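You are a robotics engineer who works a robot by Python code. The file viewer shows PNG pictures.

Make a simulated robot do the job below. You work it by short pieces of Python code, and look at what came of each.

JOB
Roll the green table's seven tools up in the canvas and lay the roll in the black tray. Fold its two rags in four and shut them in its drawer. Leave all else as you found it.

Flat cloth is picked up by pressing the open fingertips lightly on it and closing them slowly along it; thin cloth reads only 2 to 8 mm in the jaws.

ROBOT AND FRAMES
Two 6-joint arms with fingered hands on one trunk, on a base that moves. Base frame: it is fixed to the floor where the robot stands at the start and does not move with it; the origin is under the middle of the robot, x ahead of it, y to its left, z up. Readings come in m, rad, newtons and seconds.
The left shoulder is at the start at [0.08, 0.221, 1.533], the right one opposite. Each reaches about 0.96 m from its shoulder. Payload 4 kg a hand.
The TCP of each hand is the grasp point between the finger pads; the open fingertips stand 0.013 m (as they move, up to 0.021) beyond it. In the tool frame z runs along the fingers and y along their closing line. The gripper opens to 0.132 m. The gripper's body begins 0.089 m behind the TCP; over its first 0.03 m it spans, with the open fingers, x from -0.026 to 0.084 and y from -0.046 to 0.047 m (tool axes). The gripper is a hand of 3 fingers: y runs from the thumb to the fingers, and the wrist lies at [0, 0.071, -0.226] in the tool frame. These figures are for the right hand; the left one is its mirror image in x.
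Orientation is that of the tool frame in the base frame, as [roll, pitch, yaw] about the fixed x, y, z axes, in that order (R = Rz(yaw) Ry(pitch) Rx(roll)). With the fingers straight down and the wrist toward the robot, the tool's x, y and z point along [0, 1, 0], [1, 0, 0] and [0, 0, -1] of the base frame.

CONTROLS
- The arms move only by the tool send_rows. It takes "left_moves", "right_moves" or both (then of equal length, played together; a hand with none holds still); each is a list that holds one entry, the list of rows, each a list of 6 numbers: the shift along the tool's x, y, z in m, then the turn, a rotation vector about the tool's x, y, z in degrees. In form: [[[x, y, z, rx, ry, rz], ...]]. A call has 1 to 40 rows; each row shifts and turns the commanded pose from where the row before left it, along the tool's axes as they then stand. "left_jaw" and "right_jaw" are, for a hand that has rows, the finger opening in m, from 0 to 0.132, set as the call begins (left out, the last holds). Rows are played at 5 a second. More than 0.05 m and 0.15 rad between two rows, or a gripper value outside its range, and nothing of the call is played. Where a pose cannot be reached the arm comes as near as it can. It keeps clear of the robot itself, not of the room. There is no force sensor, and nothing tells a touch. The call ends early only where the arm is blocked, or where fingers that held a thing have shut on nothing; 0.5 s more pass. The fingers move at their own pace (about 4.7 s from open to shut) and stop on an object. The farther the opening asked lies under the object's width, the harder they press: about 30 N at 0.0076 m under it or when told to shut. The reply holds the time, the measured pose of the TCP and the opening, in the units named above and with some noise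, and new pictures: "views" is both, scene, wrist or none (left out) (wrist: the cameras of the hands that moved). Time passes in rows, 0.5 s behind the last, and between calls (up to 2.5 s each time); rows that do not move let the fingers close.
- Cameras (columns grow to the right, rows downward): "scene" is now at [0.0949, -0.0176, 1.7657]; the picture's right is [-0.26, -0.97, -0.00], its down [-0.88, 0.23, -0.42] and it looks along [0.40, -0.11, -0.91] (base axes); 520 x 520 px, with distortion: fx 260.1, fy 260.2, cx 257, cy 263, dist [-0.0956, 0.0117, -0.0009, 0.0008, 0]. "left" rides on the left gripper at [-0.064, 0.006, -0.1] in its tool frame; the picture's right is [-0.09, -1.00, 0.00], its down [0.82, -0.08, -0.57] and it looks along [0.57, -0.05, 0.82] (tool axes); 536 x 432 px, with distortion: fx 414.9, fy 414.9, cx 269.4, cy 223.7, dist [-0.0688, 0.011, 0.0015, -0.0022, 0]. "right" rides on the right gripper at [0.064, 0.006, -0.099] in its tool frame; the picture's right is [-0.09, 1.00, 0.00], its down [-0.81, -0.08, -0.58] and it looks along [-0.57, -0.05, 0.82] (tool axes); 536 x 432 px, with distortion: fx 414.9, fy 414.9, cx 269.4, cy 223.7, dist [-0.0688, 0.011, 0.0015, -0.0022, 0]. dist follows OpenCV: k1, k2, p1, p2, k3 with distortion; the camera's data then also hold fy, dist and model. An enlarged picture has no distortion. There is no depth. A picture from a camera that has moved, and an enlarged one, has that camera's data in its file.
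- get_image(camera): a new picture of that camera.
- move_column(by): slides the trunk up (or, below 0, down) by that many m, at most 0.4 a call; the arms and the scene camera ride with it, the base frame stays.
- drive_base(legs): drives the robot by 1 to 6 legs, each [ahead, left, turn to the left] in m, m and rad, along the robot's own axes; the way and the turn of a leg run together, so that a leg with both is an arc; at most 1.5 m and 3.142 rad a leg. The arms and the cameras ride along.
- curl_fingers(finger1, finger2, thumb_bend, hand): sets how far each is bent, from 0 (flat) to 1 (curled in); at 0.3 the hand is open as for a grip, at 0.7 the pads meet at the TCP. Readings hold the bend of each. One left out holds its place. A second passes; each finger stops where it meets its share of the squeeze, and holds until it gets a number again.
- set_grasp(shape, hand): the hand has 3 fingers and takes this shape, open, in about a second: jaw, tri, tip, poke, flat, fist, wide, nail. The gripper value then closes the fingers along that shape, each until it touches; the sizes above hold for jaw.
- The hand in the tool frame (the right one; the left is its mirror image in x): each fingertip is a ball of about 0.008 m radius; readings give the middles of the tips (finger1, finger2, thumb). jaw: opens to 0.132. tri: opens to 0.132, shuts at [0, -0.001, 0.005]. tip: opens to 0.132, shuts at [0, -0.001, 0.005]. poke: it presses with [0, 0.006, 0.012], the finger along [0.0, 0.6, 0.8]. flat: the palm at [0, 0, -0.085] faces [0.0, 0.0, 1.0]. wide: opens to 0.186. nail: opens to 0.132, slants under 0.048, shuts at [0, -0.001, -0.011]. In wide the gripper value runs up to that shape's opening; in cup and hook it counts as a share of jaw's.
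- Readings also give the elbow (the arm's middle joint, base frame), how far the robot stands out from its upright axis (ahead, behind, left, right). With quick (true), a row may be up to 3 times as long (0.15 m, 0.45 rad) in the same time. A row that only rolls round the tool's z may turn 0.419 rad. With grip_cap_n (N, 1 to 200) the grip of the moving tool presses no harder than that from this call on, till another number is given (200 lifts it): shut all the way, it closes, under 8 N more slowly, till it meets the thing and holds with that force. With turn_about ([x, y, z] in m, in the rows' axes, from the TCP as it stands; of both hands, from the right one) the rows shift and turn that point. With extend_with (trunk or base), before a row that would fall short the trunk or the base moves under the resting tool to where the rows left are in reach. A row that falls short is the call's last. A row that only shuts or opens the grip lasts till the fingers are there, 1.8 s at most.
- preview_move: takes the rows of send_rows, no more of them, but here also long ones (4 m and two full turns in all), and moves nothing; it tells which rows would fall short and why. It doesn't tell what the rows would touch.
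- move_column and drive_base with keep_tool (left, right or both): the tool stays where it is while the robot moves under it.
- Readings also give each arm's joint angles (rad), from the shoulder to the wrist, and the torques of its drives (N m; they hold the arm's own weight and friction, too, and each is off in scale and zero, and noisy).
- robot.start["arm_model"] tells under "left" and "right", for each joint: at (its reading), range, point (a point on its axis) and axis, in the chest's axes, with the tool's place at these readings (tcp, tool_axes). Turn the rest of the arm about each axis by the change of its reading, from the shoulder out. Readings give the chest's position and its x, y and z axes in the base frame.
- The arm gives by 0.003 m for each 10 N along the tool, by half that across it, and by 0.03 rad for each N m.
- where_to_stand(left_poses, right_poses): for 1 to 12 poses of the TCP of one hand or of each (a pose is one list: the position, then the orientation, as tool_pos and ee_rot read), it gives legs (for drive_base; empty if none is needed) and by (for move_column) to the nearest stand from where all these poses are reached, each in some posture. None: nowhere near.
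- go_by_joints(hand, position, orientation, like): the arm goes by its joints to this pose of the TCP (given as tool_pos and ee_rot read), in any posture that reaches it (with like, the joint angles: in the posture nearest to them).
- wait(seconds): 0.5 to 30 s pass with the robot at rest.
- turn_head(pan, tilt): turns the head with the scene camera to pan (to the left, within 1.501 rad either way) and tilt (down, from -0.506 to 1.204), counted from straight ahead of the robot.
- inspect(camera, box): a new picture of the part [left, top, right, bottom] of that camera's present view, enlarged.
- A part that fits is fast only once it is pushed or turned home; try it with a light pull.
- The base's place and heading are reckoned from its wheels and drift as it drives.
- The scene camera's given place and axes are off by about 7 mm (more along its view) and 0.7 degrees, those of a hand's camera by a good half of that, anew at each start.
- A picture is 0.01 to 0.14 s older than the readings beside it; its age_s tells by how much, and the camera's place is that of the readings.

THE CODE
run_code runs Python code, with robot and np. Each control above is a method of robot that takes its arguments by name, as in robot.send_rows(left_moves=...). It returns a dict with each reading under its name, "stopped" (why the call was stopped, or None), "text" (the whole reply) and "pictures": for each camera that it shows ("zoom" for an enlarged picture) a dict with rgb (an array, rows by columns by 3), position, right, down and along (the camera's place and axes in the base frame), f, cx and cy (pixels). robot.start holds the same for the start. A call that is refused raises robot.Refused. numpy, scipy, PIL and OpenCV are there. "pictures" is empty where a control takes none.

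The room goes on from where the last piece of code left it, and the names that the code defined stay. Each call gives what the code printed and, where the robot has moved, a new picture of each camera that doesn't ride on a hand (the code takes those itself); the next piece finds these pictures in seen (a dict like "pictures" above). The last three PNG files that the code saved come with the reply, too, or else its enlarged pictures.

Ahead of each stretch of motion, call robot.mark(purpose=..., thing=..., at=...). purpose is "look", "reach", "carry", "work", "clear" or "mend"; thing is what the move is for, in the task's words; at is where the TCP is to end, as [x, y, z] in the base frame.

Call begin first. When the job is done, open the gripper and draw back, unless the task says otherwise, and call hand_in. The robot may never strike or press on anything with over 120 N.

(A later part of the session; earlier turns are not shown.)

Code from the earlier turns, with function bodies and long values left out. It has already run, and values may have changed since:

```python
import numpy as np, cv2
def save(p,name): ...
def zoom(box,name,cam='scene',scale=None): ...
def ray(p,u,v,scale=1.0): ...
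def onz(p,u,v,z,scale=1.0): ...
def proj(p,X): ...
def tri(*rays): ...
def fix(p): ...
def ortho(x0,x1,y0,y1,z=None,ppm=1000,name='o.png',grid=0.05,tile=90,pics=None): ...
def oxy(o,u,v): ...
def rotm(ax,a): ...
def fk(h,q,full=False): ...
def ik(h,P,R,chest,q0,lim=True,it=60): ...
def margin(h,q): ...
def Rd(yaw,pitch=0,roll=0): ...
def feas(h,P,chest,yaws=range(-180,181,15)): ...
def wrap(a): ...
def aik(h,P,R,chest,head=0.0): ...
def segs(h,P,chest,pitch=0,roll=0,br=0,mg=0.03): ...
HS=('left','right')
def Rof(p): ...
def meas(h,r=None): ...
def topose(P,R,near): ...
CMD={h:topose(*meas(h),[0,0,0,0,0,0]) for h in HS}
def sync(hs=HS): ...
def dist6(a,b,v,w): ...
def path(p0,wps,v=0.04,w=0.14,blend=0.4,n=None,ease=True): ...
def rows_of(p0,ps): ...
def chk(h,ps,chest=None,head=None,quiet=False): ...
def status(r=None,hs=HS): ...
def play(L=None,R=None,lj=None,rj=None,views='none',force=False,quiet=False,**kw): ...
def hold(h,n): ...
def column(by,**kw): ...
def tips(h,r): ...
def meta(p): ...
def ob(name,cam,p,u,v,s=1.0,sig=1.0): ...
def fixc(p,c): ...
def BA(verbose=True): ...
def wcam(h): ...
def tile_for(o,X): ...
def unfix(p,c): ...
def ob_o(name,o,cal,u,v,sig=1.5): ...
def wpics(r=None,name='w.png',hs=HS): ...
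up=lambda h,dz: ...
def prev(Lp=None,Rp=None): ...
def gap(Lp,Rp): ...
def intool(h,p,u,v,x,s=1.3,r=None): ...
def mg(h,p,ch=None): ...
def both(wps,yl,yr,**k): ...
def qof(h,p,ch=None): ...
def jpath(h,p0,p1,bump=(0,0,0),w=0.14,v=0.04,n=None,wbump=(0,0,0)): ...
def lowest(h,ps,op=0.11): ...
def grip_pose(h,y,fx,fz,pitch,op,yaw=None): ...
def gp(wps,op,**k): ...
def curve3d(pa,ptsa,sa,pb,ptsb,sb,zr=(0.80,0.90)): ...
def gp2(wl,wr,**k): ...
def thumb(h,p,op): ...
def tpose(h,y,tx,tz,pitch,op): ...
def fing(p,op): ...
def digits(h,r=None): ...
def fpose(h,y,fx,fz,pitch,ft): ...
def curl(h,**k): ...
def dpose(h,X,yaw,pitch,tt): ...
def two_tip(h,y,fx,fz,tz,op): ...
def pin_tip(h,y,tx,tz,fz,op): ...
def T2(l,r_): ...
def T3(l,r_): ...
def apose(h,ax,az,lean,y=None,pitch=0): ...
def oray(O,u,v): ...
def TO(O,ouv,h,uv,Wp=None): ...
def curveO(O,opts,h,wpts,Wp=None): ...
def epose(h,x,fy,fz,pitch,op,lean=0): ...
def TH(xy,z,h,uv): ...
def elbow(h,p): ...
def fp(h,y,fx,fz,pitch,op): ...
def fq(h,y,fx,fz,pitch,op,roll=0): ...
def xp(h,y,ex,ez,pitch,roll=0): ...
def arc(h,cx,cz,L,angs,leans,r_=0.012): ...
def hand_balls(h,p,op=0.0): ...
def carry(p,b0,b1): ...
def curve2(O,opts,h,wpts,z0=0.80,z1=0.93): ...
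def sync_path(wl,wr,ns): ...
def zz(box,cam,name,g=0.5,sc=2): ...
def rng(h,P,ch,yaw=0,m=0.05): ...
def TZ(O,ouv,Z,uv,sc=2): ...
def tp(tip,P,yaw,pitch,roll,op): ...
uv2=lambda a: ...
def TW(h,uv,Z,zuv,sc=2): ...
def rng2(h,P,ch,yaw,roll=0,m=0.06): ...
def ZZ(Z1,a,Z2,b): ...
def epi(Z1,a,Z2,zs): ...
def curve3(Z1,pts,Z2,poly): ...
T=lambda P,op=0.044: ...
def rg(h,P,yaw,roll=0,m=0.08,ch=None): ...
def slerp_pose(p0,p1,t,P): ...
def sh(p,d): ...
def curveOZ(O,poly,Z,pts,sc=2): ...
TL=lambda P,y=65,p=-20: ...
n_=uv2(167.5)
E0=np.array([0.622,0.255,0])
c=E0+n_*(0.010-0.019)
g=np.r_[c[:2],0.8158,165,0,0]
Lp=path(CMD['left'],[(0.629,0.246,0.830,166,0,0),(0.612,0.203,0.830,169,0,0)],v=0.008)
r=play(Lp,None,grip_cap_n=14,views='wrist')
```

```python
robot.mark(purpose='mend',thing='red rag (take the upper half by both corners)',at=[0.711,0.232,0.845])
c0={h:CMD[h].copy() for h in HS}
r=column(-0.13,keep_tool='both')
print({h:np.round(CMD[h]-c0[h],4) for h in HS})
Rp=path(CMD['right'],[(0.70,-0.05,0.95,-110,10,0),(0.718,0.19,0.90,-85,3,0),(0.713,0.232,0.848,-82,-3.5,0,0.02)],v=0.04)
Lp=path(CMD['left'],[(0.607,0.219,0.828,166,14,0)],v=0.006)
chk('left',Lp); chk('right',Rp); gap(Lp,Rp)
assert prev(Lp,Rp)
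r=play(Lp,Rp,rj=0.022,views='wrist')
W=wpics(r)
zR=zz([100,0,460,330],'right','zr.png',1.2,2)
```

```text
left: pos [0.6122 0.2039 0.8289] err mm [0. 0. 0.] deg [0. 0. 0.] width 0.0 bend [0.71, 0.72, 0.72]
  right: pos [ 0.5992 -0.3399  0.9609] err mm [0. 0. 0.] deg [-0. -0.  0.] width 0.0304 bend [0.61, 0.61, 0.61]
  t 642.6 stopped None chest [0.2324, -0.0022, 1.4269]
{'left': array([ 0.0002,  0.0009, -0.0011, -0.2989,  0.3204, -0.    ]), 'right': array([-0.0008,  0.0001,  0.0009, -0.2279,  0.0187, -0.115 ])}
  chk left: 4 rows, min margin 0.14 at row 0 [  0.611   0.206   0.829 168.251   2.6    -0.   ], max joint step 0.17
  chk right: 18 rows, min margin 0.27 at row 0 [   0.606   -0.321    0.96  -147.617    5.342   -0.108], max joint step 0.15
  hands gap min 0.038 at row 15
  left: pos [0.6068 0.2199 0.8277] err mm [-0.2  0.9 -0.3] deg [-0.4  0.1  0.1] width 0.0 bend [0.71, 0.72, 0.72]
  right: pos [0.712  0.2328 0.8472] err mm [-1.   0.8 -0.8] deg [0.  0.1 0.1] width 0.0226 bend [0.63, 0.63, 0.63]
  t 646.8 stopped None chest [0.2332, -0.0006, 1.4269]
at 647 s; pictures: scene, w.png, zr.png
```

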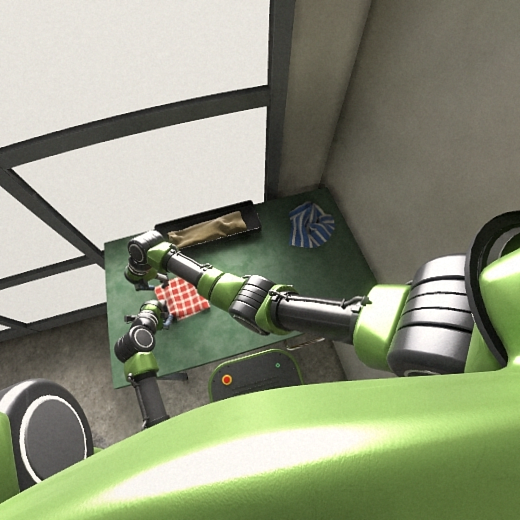

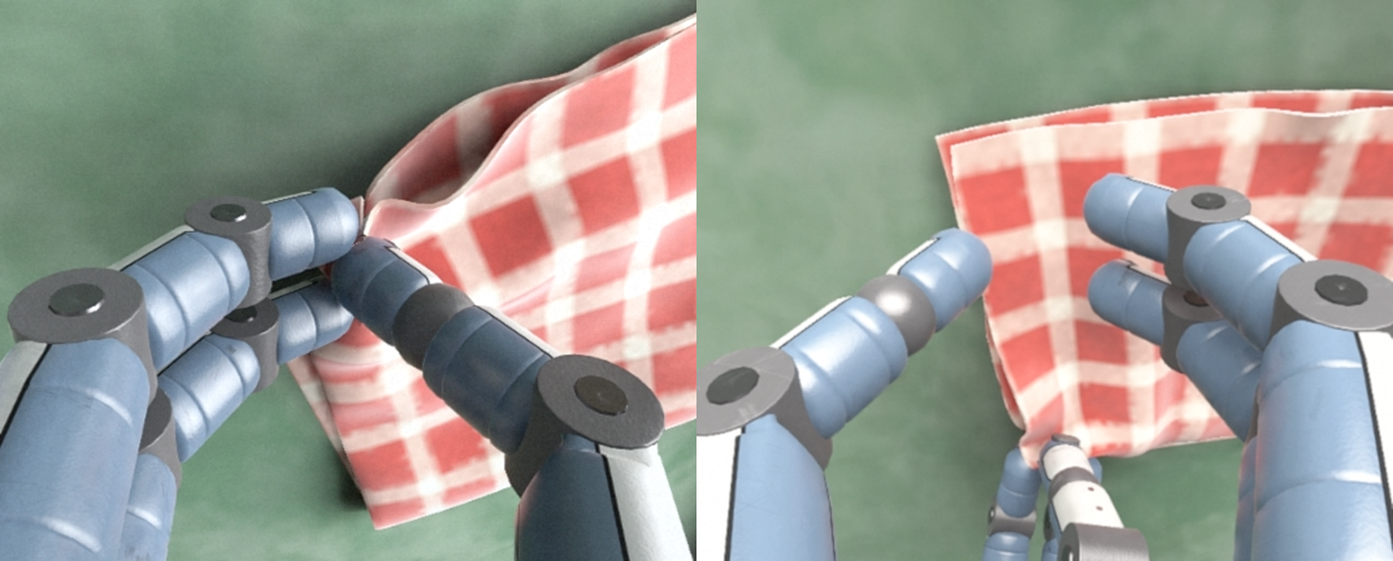

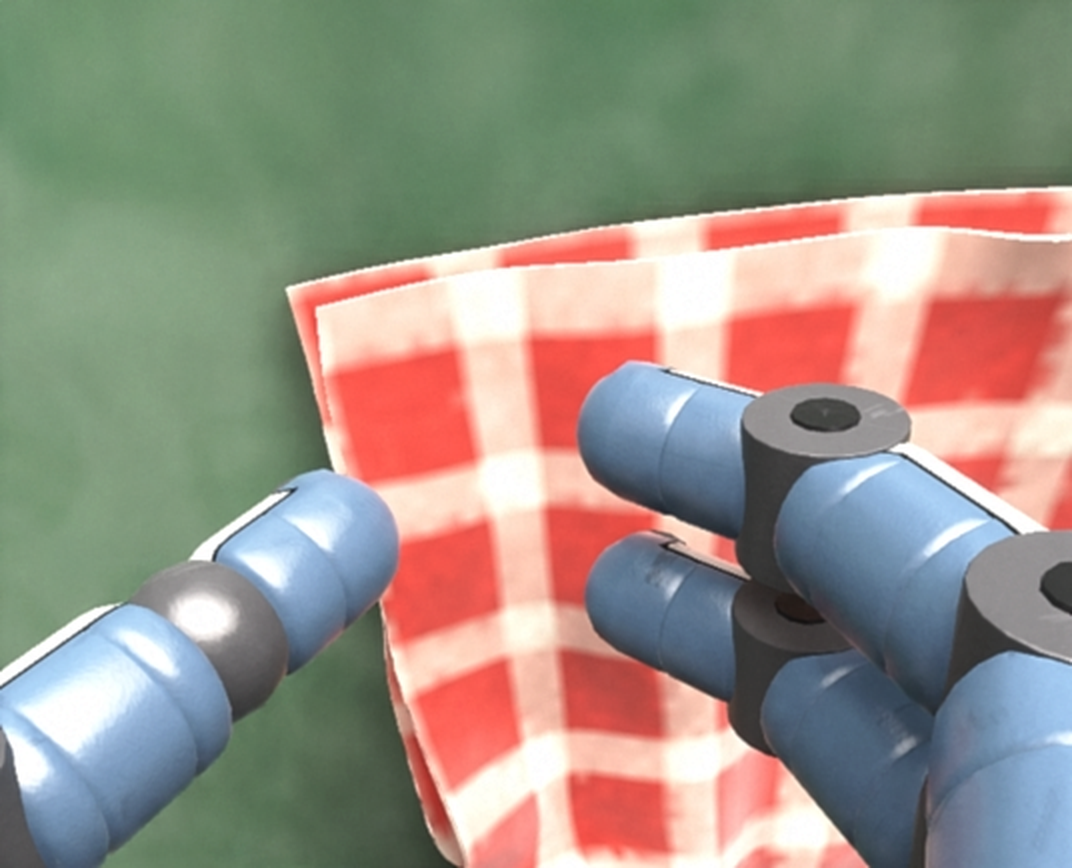

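```python
Ci=onz(zR,288,289,0.8025,2); Co=onz(zR,318,307,0.804,2); E1=onz(zR,340,470,0.805,2); F1=onz(zR,700,252,0.807,2); print(Ci,Co,E1,F1)
uu=(Co-F1)[:2]; uu/=np.linalg.norm(uu); vv=np.array([uu[1],-uu[0]]); print(uu,vv,np.degrees(np.arctan2(-uu[1],-uu[0])))
th=Co[:2]-vv*0.017-uu*0.004
g=tp('thumb',(th[0],th[1],0.8088),-80,-2.5,0,0.022); print(g,mg('right',g))
Rp=path(CMD['right'],[list(g+[0,0,0.008,0,0,0])+[0.012],list(g)+[0.004]],blend=0.2)
assert prev(None,Rp)
r=play(None,Rp); print(np.round(tips('right',r),4))
r=play(None,hold('right',7),rj=0.0,grip_cap_n=8,views='wrist')
zR=zz([100,0,460,330],'right','zr.png',1.2,2)
```

```text
[0.7266 0.26   0.8025] [0.7247 0.2558 0.804 ] [0.6992 0.2535 0.805 ] [0.7353 0.203  0.807 ]
[-0.1959  0.9806] [0.9806 0.1959] -78.70047455168593
[  0.7123   0.229    0.8137 -80.      -2.5      0.    ] 0.8
  right: pos [0.7112 0.2299 0.816 ] err mm [-1.1  0.9  2.3] deg [-0.1  0.1  0.2] width 0.0232 bend [0.64, 0.64, 0.63]
  t 648.2 stopped None chest [0.2322, -0.001, 1.427]
[[0.7266 0.2131 0.8117]
 [0.7023 0.209  0.8115]
 [0.7081 0.2492 0.8118]]
  right: pos [0.7114 0.2304 0.8152] err mm [-0.9  1.4  1.5] deg [-0.   0.3  0.2] width 0.0 bend [0.69, 0.71, 0.7]
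  t 651.6 stopped None chest [0.2328, -0.0007, 1.4269]
at 652 s; pictures: scene, zr.png
```

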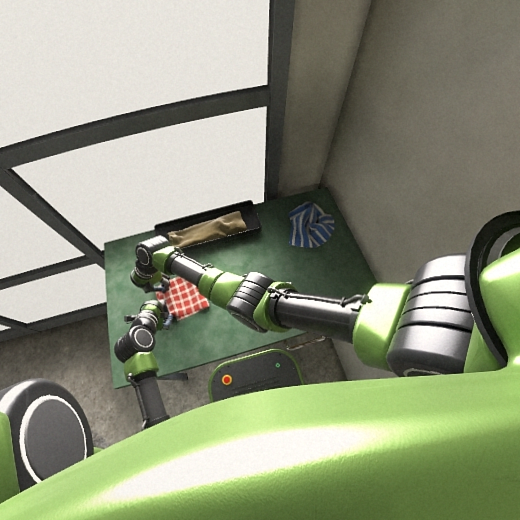

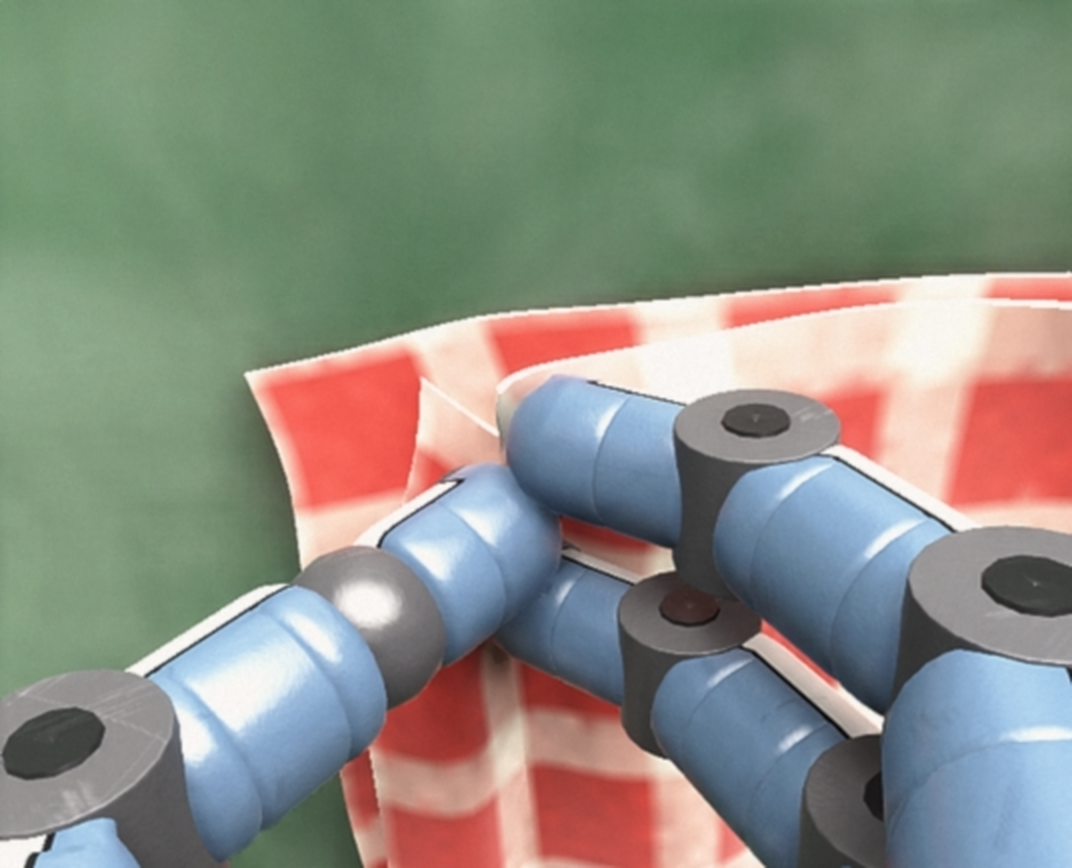

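```python
Ci=onz(zR,246,374,0.8025,2); Ei=onz(zR,298,520,0.8025,2); Co=onz(zR,422,378,0.808,2); print(Ci,Ei,Co)
th=Ci[:2]-vv*0.019-uu*0.0055
g=tp('thumb',(th[0],th[1],0.8078),-80,-3.5,0,0.030); print(g,mg('right',g))
c=CMD['right'].copy()
Rp=[c+[0,0,0.004,0,0,0],c+[0,0,0.009,0,0,0]]+[c+(g+[0,0,0.011,0,0,0]-c)*t+np.array([0,0,0.009*(1-t),0,0,0]) for t in (0.25,0.5,0.75,1)]+[g+[0,0,0.006,0,0,0],g+[0,0,0.002,0,0,0],g]
assert prev(None,Rp)
r=play(None,Rp,rj=0.030); print(np.round(tips('right',r),4))
z1=zz([100,0,460,330],'right','z1.png',1.2,2)
Rp=[g+np.r_[-uu*0.013,0,0,-2.0,0]*min(1,(i+1)/6) for i in range(9)]
r=play(None,Rp,rj=0.0,grip_cap_n=8,views='wrist')
zR=zz([100,0,460,330],'right','zr.png',1.2,2)
```

```text
[0.7258 0.2599 0.8025] [0.7062 0.2543 0.8025] [0.7291 0.2395 0.808 ]
[  0.7123   0.2274   0.8133 -80.      -3.5      0.    ] 0.79
  right: pos [0.7113 0.2286 0.816 ] err mm [-1.   1.2  2.7] deg [0.3 0.1 0.2] width 0.0307 bend [0.61, 0.61, 0.61]
  t 653.9 stopped None chest [0.2321, -0.001, 1.427]
[[0.7282 0.2077 0.812 ]
 [0.7042 0.2044 0.8124]
 [0.7066 0.2516 0.8105]]
  right: pos [0.7141 0.2164 0.817 ] err mm [-0.8  1.7  3.7] deg [ 0.1 -0.2  0.2] width 0.0 bend [0.69, 0.7, 0.7]
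  t 656.1 stopped None chest [0.2322, -0.0007, 1.4269]
at 656 s; pictures: scene, z1.png, zr.png
```

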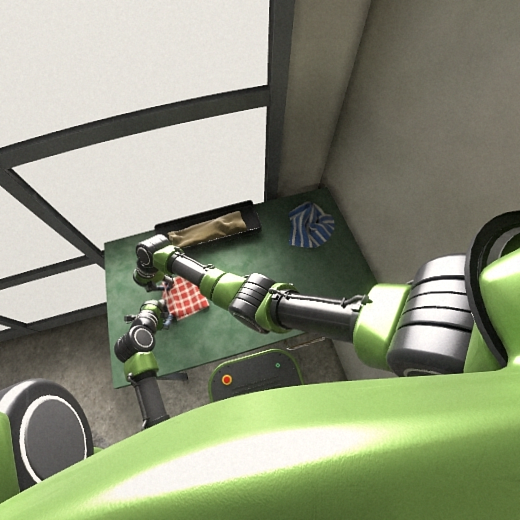

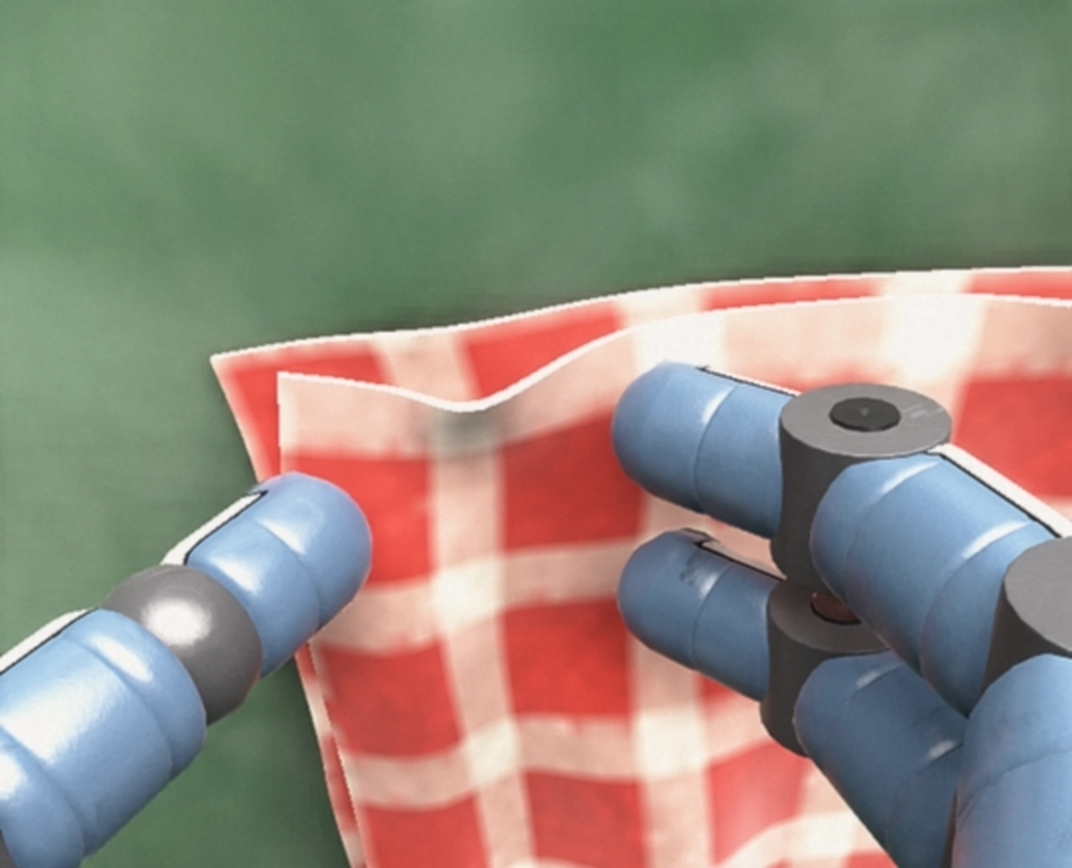

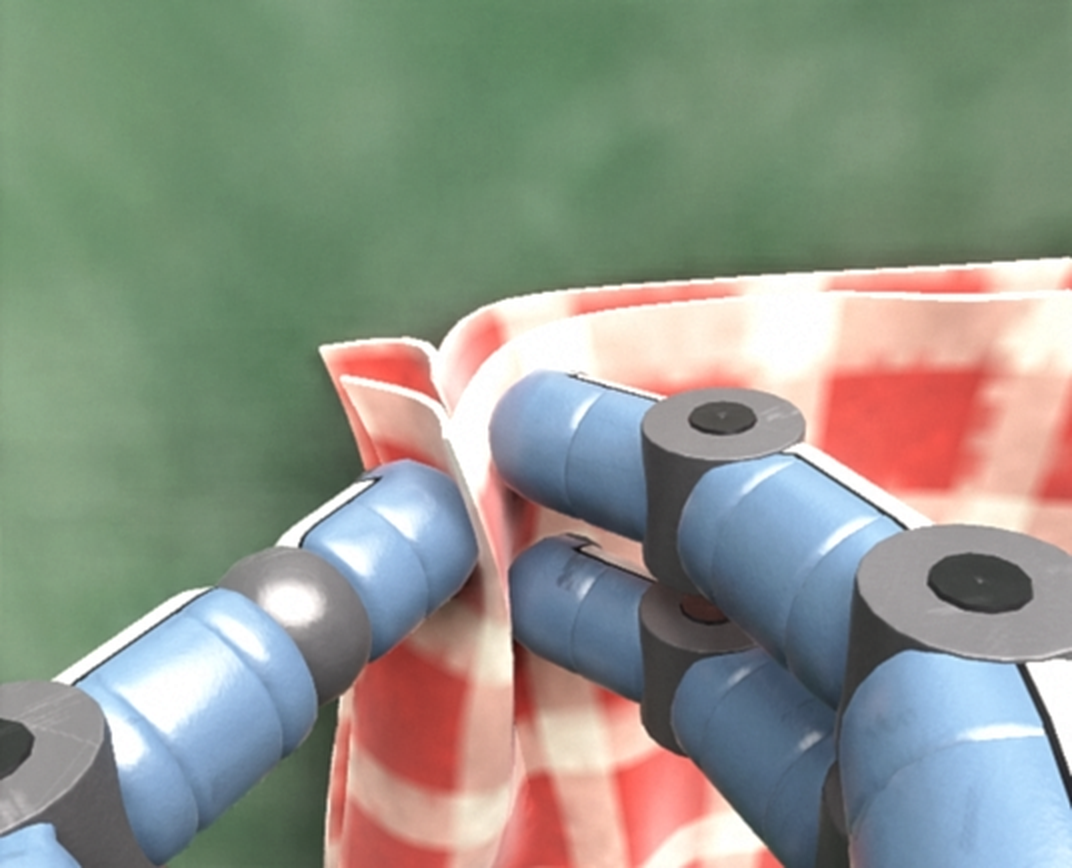

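```python
O=ortho(0.55,0.80,0.03,0.30,z=0.803,ppm=3600,tile=50,name='o2.png')
print(onz(W['left'],374,528,0.806,1.3))
u_=np.array([-0.19,0.982,0]); 
l0=CMD['left'].copy(); r0=CMD['right'].copy(); r0[2]=0.817
def Q(p,du,z,yaw,pitch): return np.r_[(p[:3]+u_*du)[:2],z,yaw,pitch,0]
wr=[Q(r0,-0.006,0.835,-80,-4),Q(r0,-0.06,0.885,-80,0),Q(r0,-0.12,0.905,-80,4),Q(r0,-0.150,0.900,-80,6)]
wl=[Q(l0,-0.008,0.842,160,14),Q(l0,-0.065,0.897,148,15),Q(l0,-0.135,0.922,138,16),Q(l0,-0.170,0.918,134,16)]
Lp,Rp=sync_path(wl,wr,[2,4,3,3]); print(np.round(wl[-1],3),np.round(wr[-1],3))
chk('left',Lp); chk('right',Rp); gap(Lp,Rp); print(prev(Lp,Rp))
```

```text
[0.6031 0.0687 0.806 ]
[  0.639   0.052   0.918 134.     16.      0.   ] [  0.743   0.067   0.9   -80.      6.      0.   ]
  chk left: 12 rows, min margin 0.33 at row 7 [  0.628   0.109   0.914 141.333  15.667   0.   ], max joint step 0.08
  chk right: 12 rows, min margin 0.45 at row 11 [  0.743   0.067   0.9   -80.      6.      0.   ], max joint step 0.10
  hands gap min 0.035 at row 0
True
at 656 s; pictures: scene, o2.png
```

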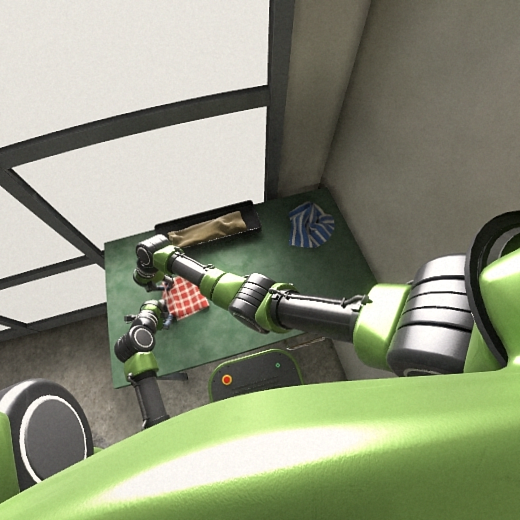

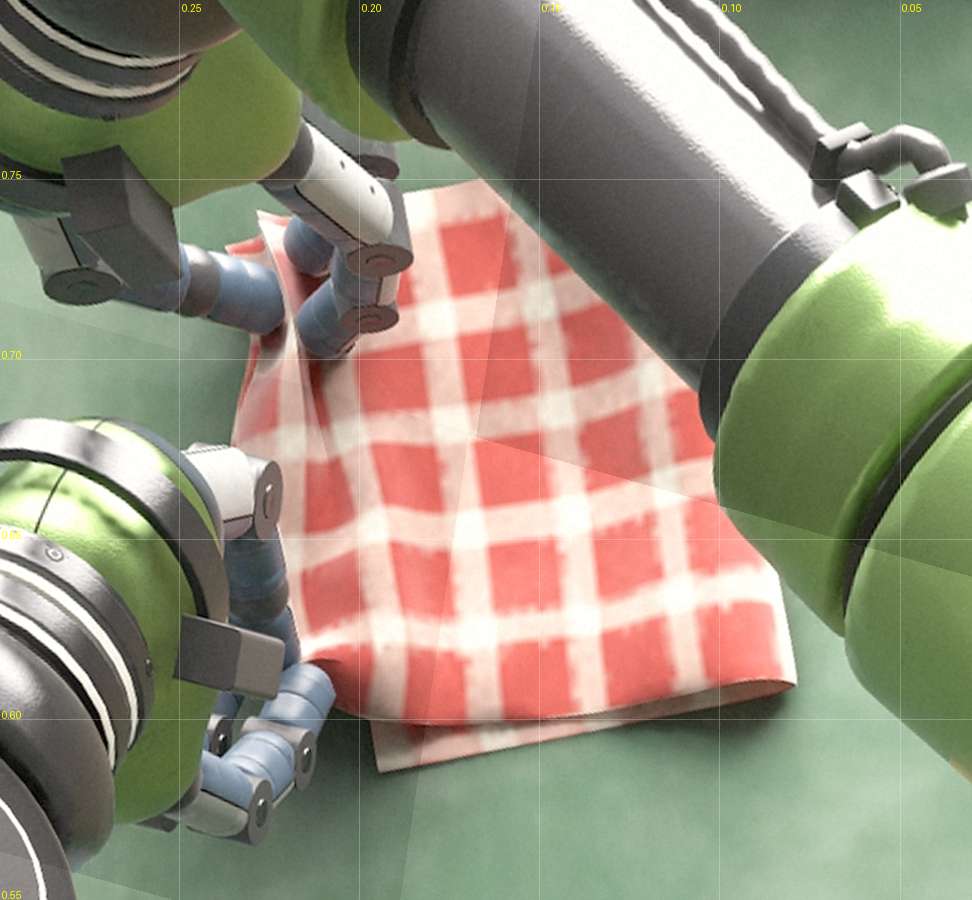

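```python
robot.mark(purpose='mend',thing='red rag (lay the second fold anew on the middle line)',at=[0.743,0.067,0.90])
r=play(Lp,Rp,grip_cap_n=16,views='wrist')
W=wpics(r)
O=ortho(0.55,0.80,0.0,0.27,z=0.803,ppm=3600,tile=50)
```

```text
left: pos [0.6401 0.0533 0.9186] err mm [0.8 1.2 0.6] deg [-0.1  0.3  0.2] width 0.0 bend [0.71, 0.72, 0.72]
  right: pos [0.7414 0.0676 0.9   ] err mm [-2.   0.2  0. ] deg [-0.1  0.1  0.2] width 0.0 bend [0.7, 0.7, 0.7]
  t 659.0 stopped None chest [0.2337, -0.0016, 1.4269]
at 659 s; pictures: scene, w.png, o.png
```

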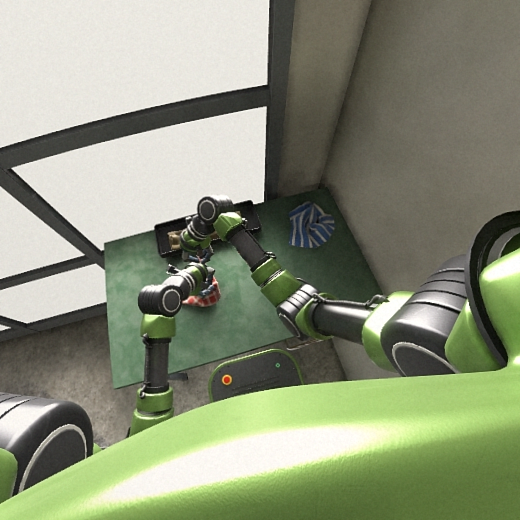

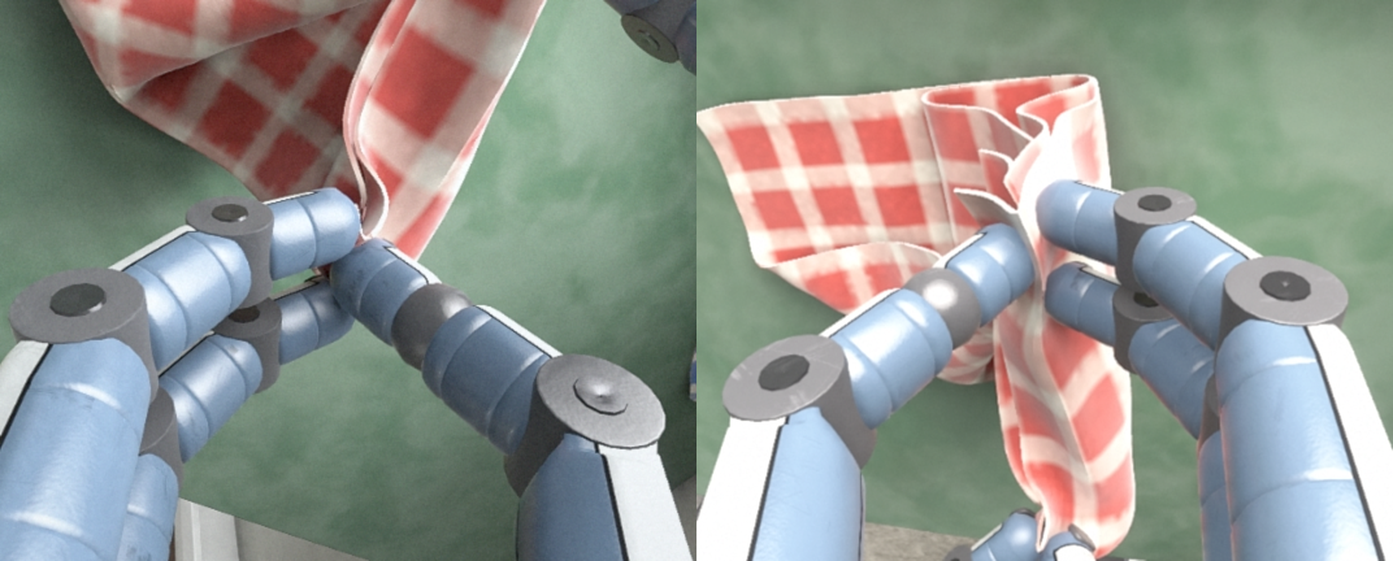

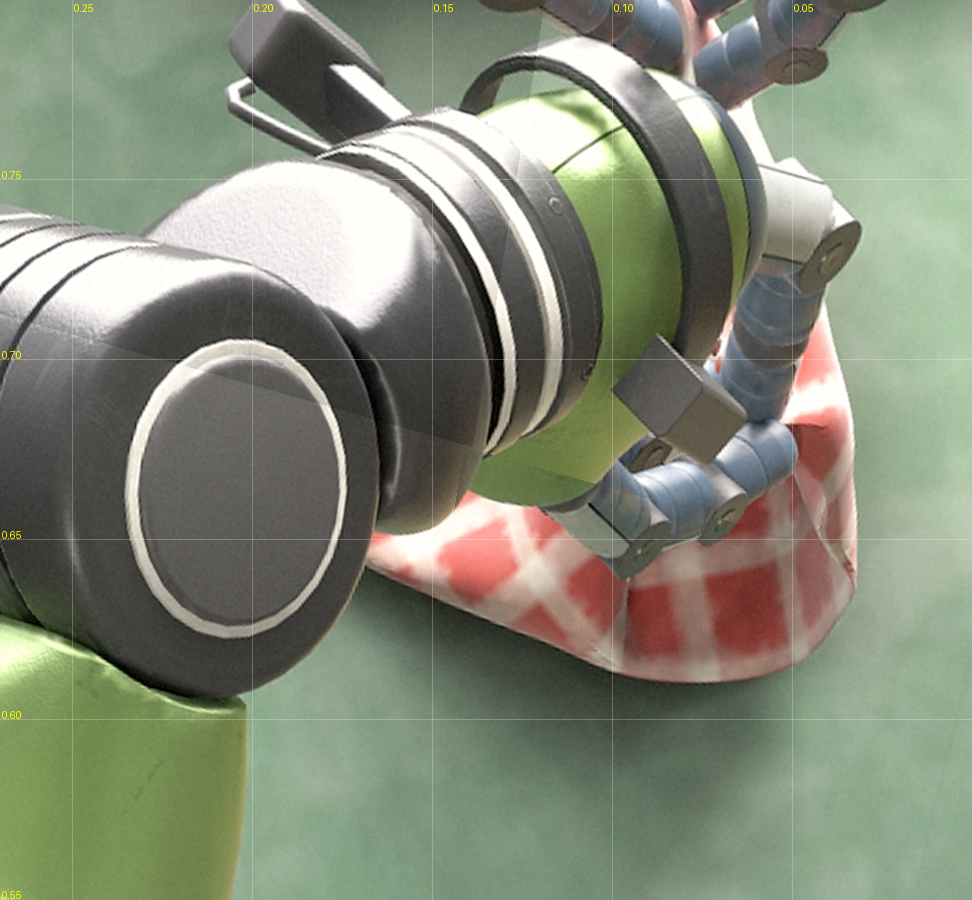

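```python
zR=zz([0,30,370,330],'right','zr.png',1.4,2)
zL=zz([0,0,400,260],'left','zl.png',0.9,2)
for n,a in [('far-left corner',(0,108)),('left edge fold',(57,262)),('flap tip',(250,255)),('near',(150,310))]:
    print(n,np.round(onz(W['right'],a[0],a[1],0.805,1.3),3))
```

```text
far-left corner [0.733 0.216 0.805]
left edge fold [0.66  0.209 0.805]
flap tip [0.678 0.115 0.805]
near [0.638 0.165 0.805]
at 659 s; pictures: zr.png, zl.png
```

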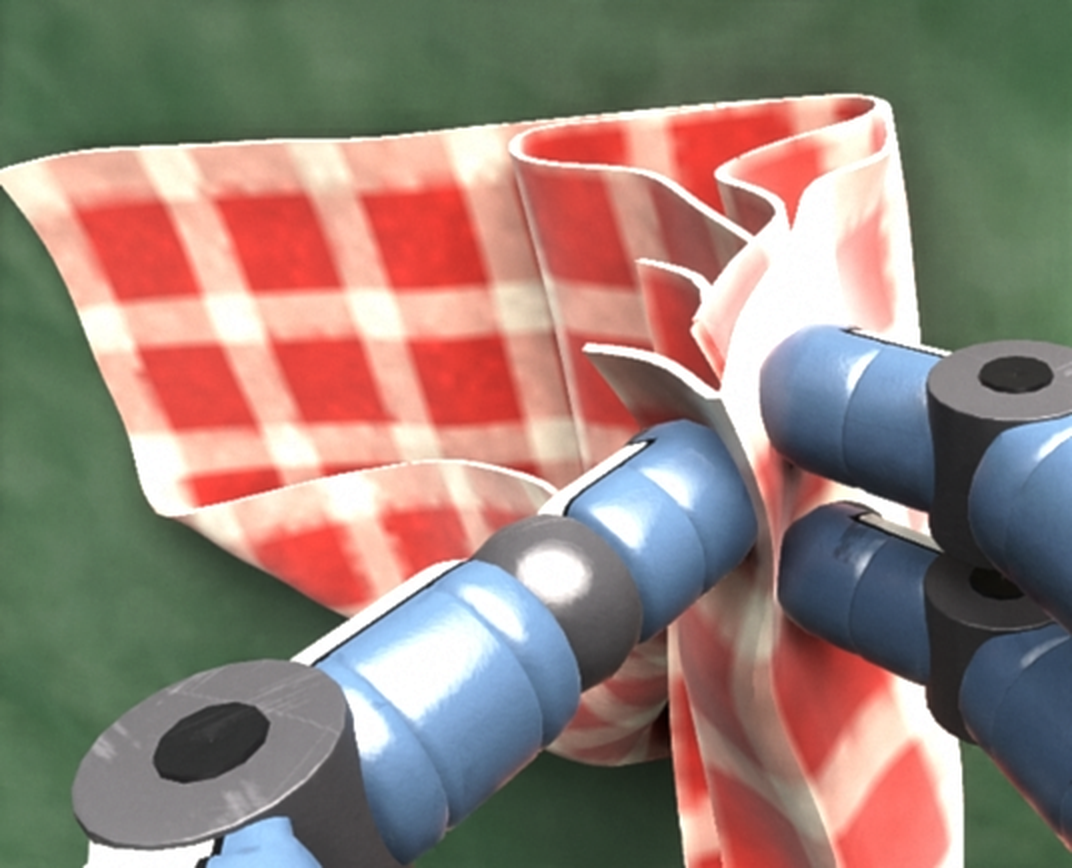

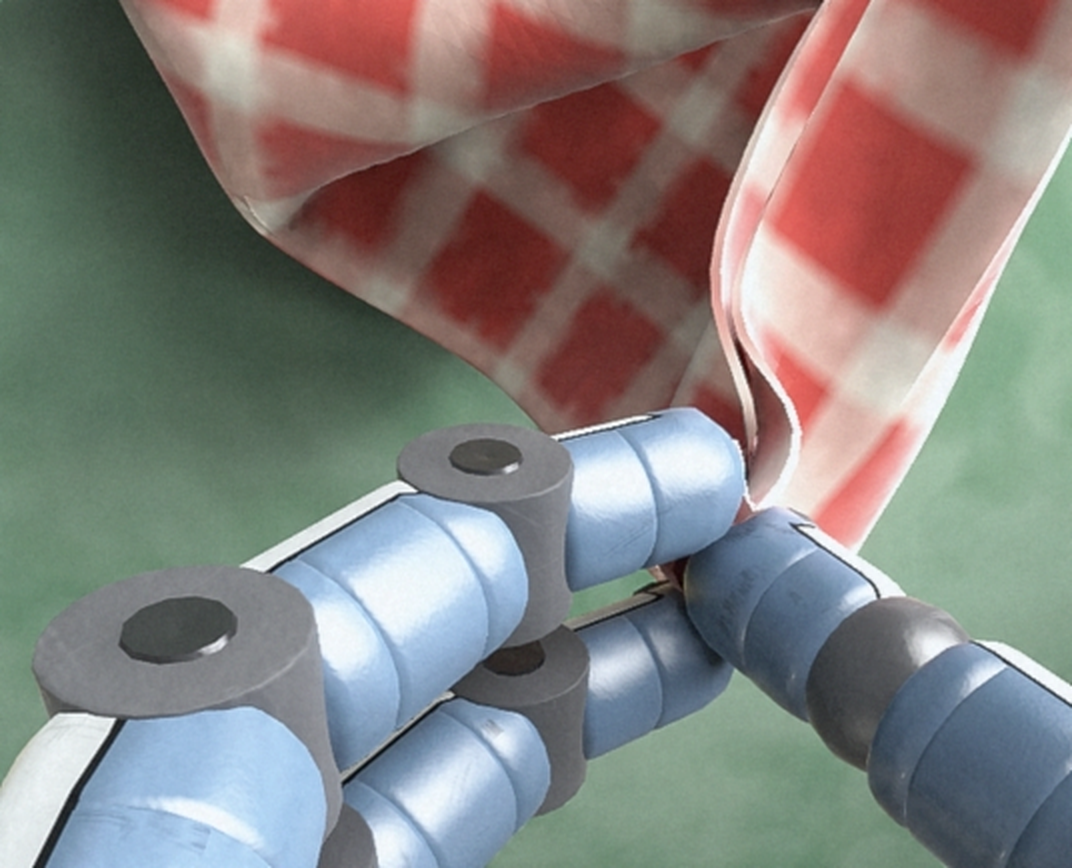

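```python
wr=[(0.752,0.025,0.875,-82,6,0),(0.758,-0.010,0.838,-84,6,0),(0.759,-0.018,0.828,-85,6,0)]
wl=[(0.648,0.005,0.888,126,16,0),(0.656,-0.042,0.842,120,12,0),(0.658,-0.053,0.826,118,8,0)]
Lp,Rp=sync_path(wl,wr,[3,3,2])
chk('left',Lp); chk('right',Rp); gap(Lp,Rp); assert prev(Lp,Rp)
robot.mark(purpose='mend',thing='red rag (lay it open to straighten it)',at=[0.759,-0.018,0.828])
r=play(Lp,Rp,views='wrist')
W=wpics(r)
O=ortho(0.55,0.82,-0.12,0.27,z=0.803,ppm=2800,tile=50)
```

```text
chk left: 8 rows, min margin 0.43 at row 0 [  0.642   0.036   0.908 131.333  16.      0.   ], max joint step 0.08
  chk right: 8 rows, min margin 0.46 at row 0 [  0.746   0.053   0.892 -80.667   6.      0.   ], max joint step 0.03
  hands gap min -0.010 at row 7
  left: pos [ 0.659  -0.0527  0.8269] err mm [1.  0.3 0.9] deg [-0.2  0.1  0.3] width 0.0 bend [0.71, 0.73, 0.72]
  right: pos [ 0.758  -0.018   0.8273] err mm [-1.   0.  -0.7] deg [0.3 0.2 0.2] width 0.0 bend [0.7, 0.7, 0.7]
  t 661.5 stopped None chest [0.2341, -0.0022, 1.4269]
at 661 s; pictures: scene, w.png, o.png
```

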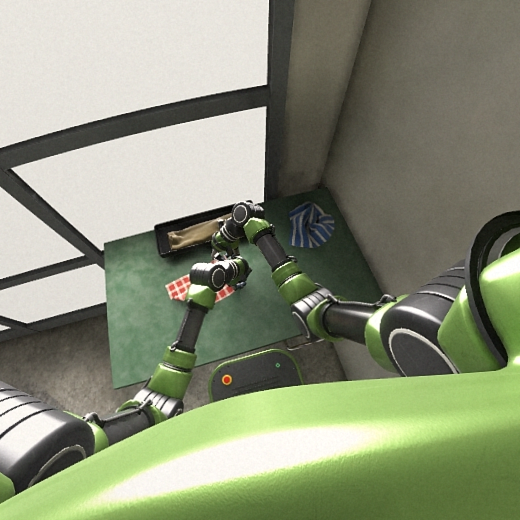

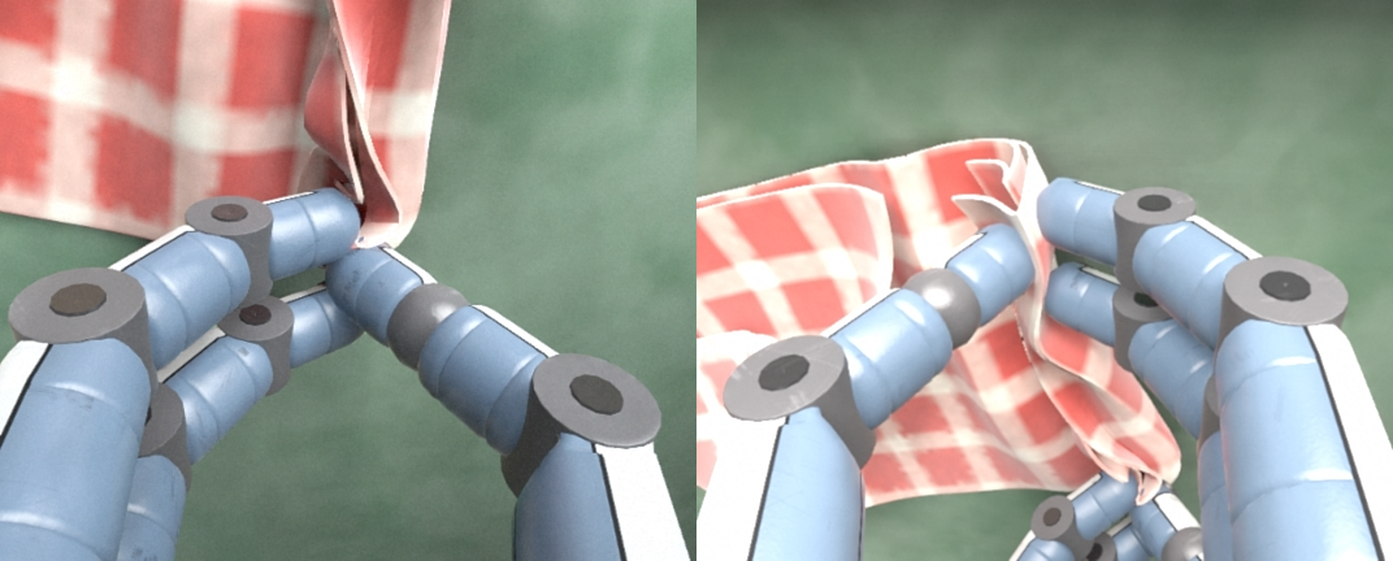

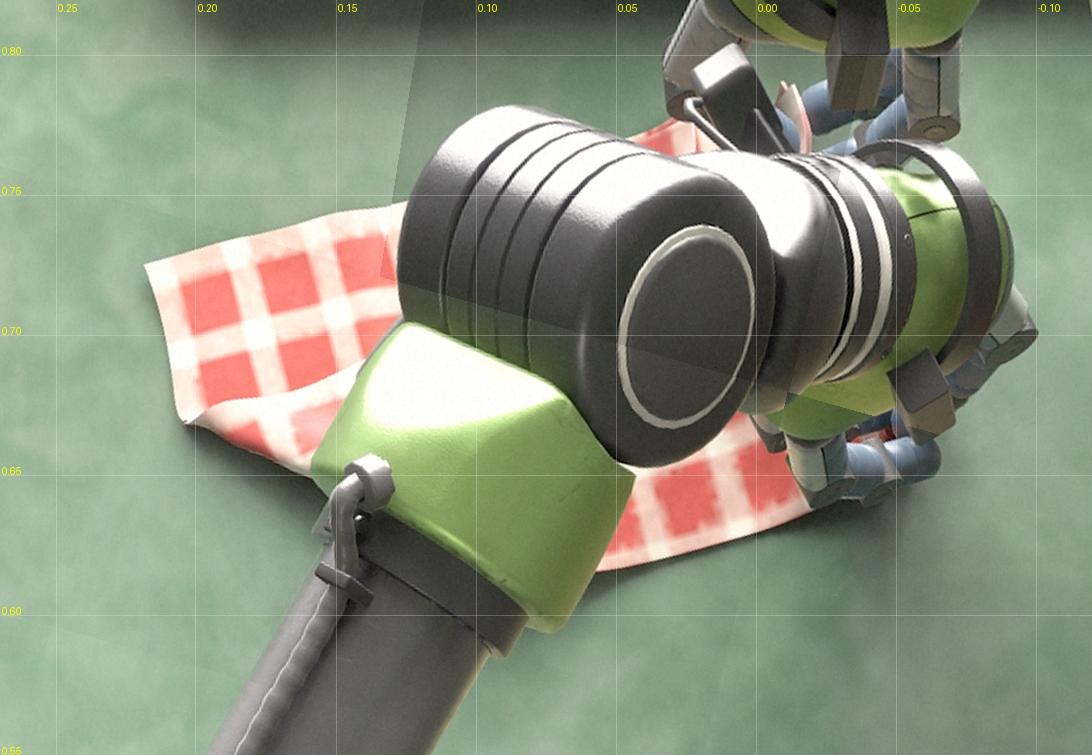

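```python
for P in [(0.76,0.08,0.98),(0.76,0.16,1.11),(0.76,0.10,1.02),(0.74,0.06,0.92)]:
    print('  R',P,[(y,rg('right',P,y,m=0.08)) for y in (-80,-90,-100,-110)])
for P in [(0.65,0.06,0.98),(0.65,0.15,1.12),(0.65,0.09,1.03),(0.63,0.05,0.93)]:
    print('  L',P,[(y,rg('left',P,y,m=0.08)) for y in (120,135,150)])
```

```text
R (0.76, 0.08, 0.98) [(-80, [[-70, 80]]), (-90, [[-65, 80]]), (-100, [[-60, 80]]), (-110, [[-55, 80]])]
  R (0.76, 0.16, 1.11) [(-80, [[-65, -65], [-10, 80]]), (-90, [[-60, -55], [-20, 80]]), (-100, [[-55, -45], [-30, 80]]), (-110, [[-50, 80]])]
  R (0.76, 0.1, 1.02) [(-80, [[-75, 80]]), (-90, [[-65, 80]]), (-100, [[-60, 80]]), (-110, [[-55, 80]])]
  R (0.74, 0.06, 0.92) [(-80, [[-70, 80]]), (-90, [[-65, 80]]), (-100, [[-60, 80]]), (-110, [[-55, 80]])]
  L (0.65, 0.06, 0.98) [(120, [[-25, 80]]), (135, [[-25, 80]]), (150, [[30, 70]])]
  L (0.65, 0.15, 1.12) [(120, [[35, 80]]), (135, [[55, 80]]), (150, [[65, 80]])]
  L (0.65, 0.09, 1.03) [(120, [[-10, 80]]), (135, [[-10, 80]]), (150, [[35, 80]])]
  L (0.63, 0.05, 0.93) [(120, [[-35, 80]]), (135, [[-40, 80]]), (150, [[40, 50]])]
at 661 s; pictures: none, as the robot has not moved
```

```python
wr=[(0.760,0.010,0.885,-86,10,0),(0.762,0.085,1.01,-88,14,0),(0.763,0.145,1.095,-90,16,0)]
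wl=[(0.657,-0.016,0.890,120,20,0),(0.655,0.076,1.02,120,36,0),(0.654,0.145,1.108,120,46,0)]
Lp,Rp=sync_path(wl,wr,[3,5,5])
chk('left',Lp); chk('right',Rp); print([round(gap([a],[b]),3) for a,b in list(zip(Lp,Rp))[:4]]); gap(Lp[3:],Rp[3:]); assert prev(Lp,Rp)
robot.mark(purpose='mend',thing='red rag (hang the strip out by its end)',at=[0.763,0.145,1.095])
r=play(Lp,Rp,views='wrist')
W=wpics(r)
zS=zz([150,215,260,325],'scene','z.png',0.9,2)
```

```text
chk left: 13 rows, min margin 0.18 at row 12 [  0.654   0.145   1.108 120.     46.      0.   ], max joint step 0.10
  chk right: 13 rows, min margin 0.41 at row 12 [  0.763   0.145   1.095 -90.     16.      0.   ], max joint step 0.07
  hands gap min 0.001 at row 0
  hands gap min 0.012 at row 0
  hands gap min 0.025 at row 0
  hands gap min 0.034 at row 0
[np.float64(0.001), np.float64(0.012), np.float64(0.025), np.float64(0.034)]
  hands gap min 0.034 at row 0
  left: pos [0.6554 0.1466 1.1078] err mm [ 1.4  1.6 -0.2] deg [-0.   0.4  0.2] width 0.0 bend [0.71, 0.73, 0.73]
  right: pos [0.7611 0.1452 1.0945] err mm [-1.9  0.2 -0.5] deg [0.1 0.1 0.3] width 0.0 bend [0.7, 0.7, 0.7]
  t 665.3 stopped None chest [0.234, -0.0008, 1.4269]
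at 666 s; pictures: scene, w.png, z.png
```

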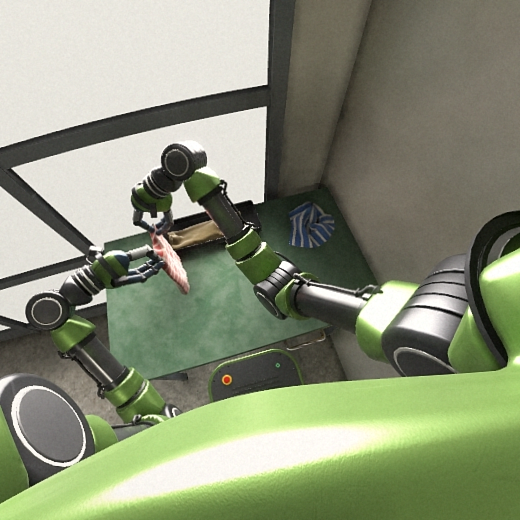

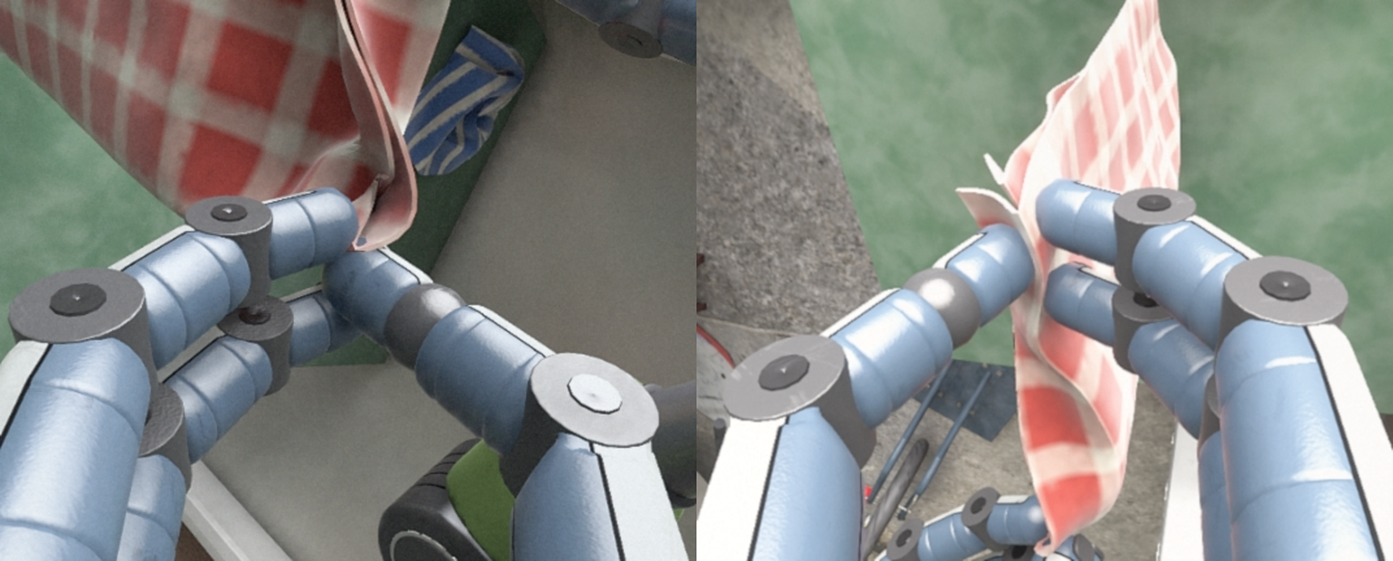

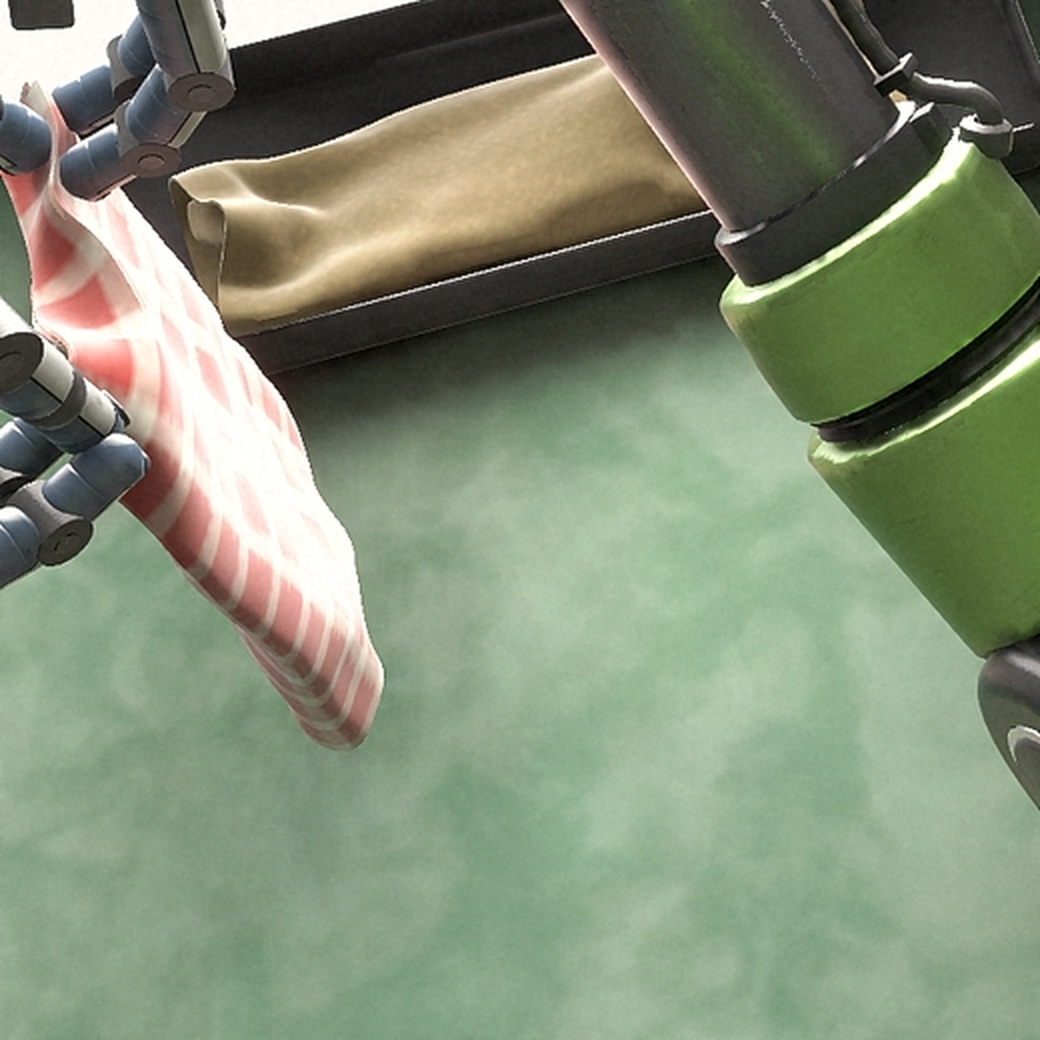

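```python
wr=[(0.760,0.205,1.095,-90,20,0),(0.757,0.228,1.075,-90,22,0),(0.752,0.205,1.035,-90,18,0),(0.746,0.13,0.96,-90,12,0),(0.742,0.045,0.88,-90,6,0)]
wl=[(0.651,0.205,1.108,122,46,0),(0.648,0.228,1.088,124,44,0),(0.643,0.205,1.048,128,38,0),(0.637,0.125,0.97,134,24,0),(0.633,0.036,0.889,134,18,0)]
Lp,Rp=sync_path(wl,wr,[3,2,2,5,6])
chk('left',Lp); chk('right',Rp); gg=gap(Lp,Rp); assert gg>0.015; assert prev(Lp,Rp)
robot.mark(purpose='work',thing='red rag (lay the lower half flat)',at=[0.742,0.045,0.88])
r=play(Lp,Rp,views='wrist')
W=wpics(r)
O=ortho(0.55,0.82,-0.05,0.30,z=0.803,ppm=2800,tile=50)
```

```text
chk left: 18 rows, min margin 0.19 at row 0 [  0.653   0.165   1.108 120.667  46.      0.   ], max joint step 0.11
  chk right: 18 rows, min margin 0.45 at row 0 [  0.762   0.165   1.095 -90.     17.333   0.   ], max joint step 0.05
  hands gap min 0.045 at row 17
  left: pos [0.6343 0.0364 0.8893] err mm [1.3 0.4 0.3] deg [-0.4 -0.   0.3] width 0.0 bend [0.71, 0.73, 0.73]
  right: pos [0.7402 0.0439 0.8795] err mm [-1.8 -1.1 -0.5] deg [0.3 0.1 0.2] width 0.0 bend [0.7, 0.7, 0.7]
  t 670.7 stopped None chest [0.2334, -0.0014, 1.4269]
at 671 s; pictures: scene, w.png, o.png
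```

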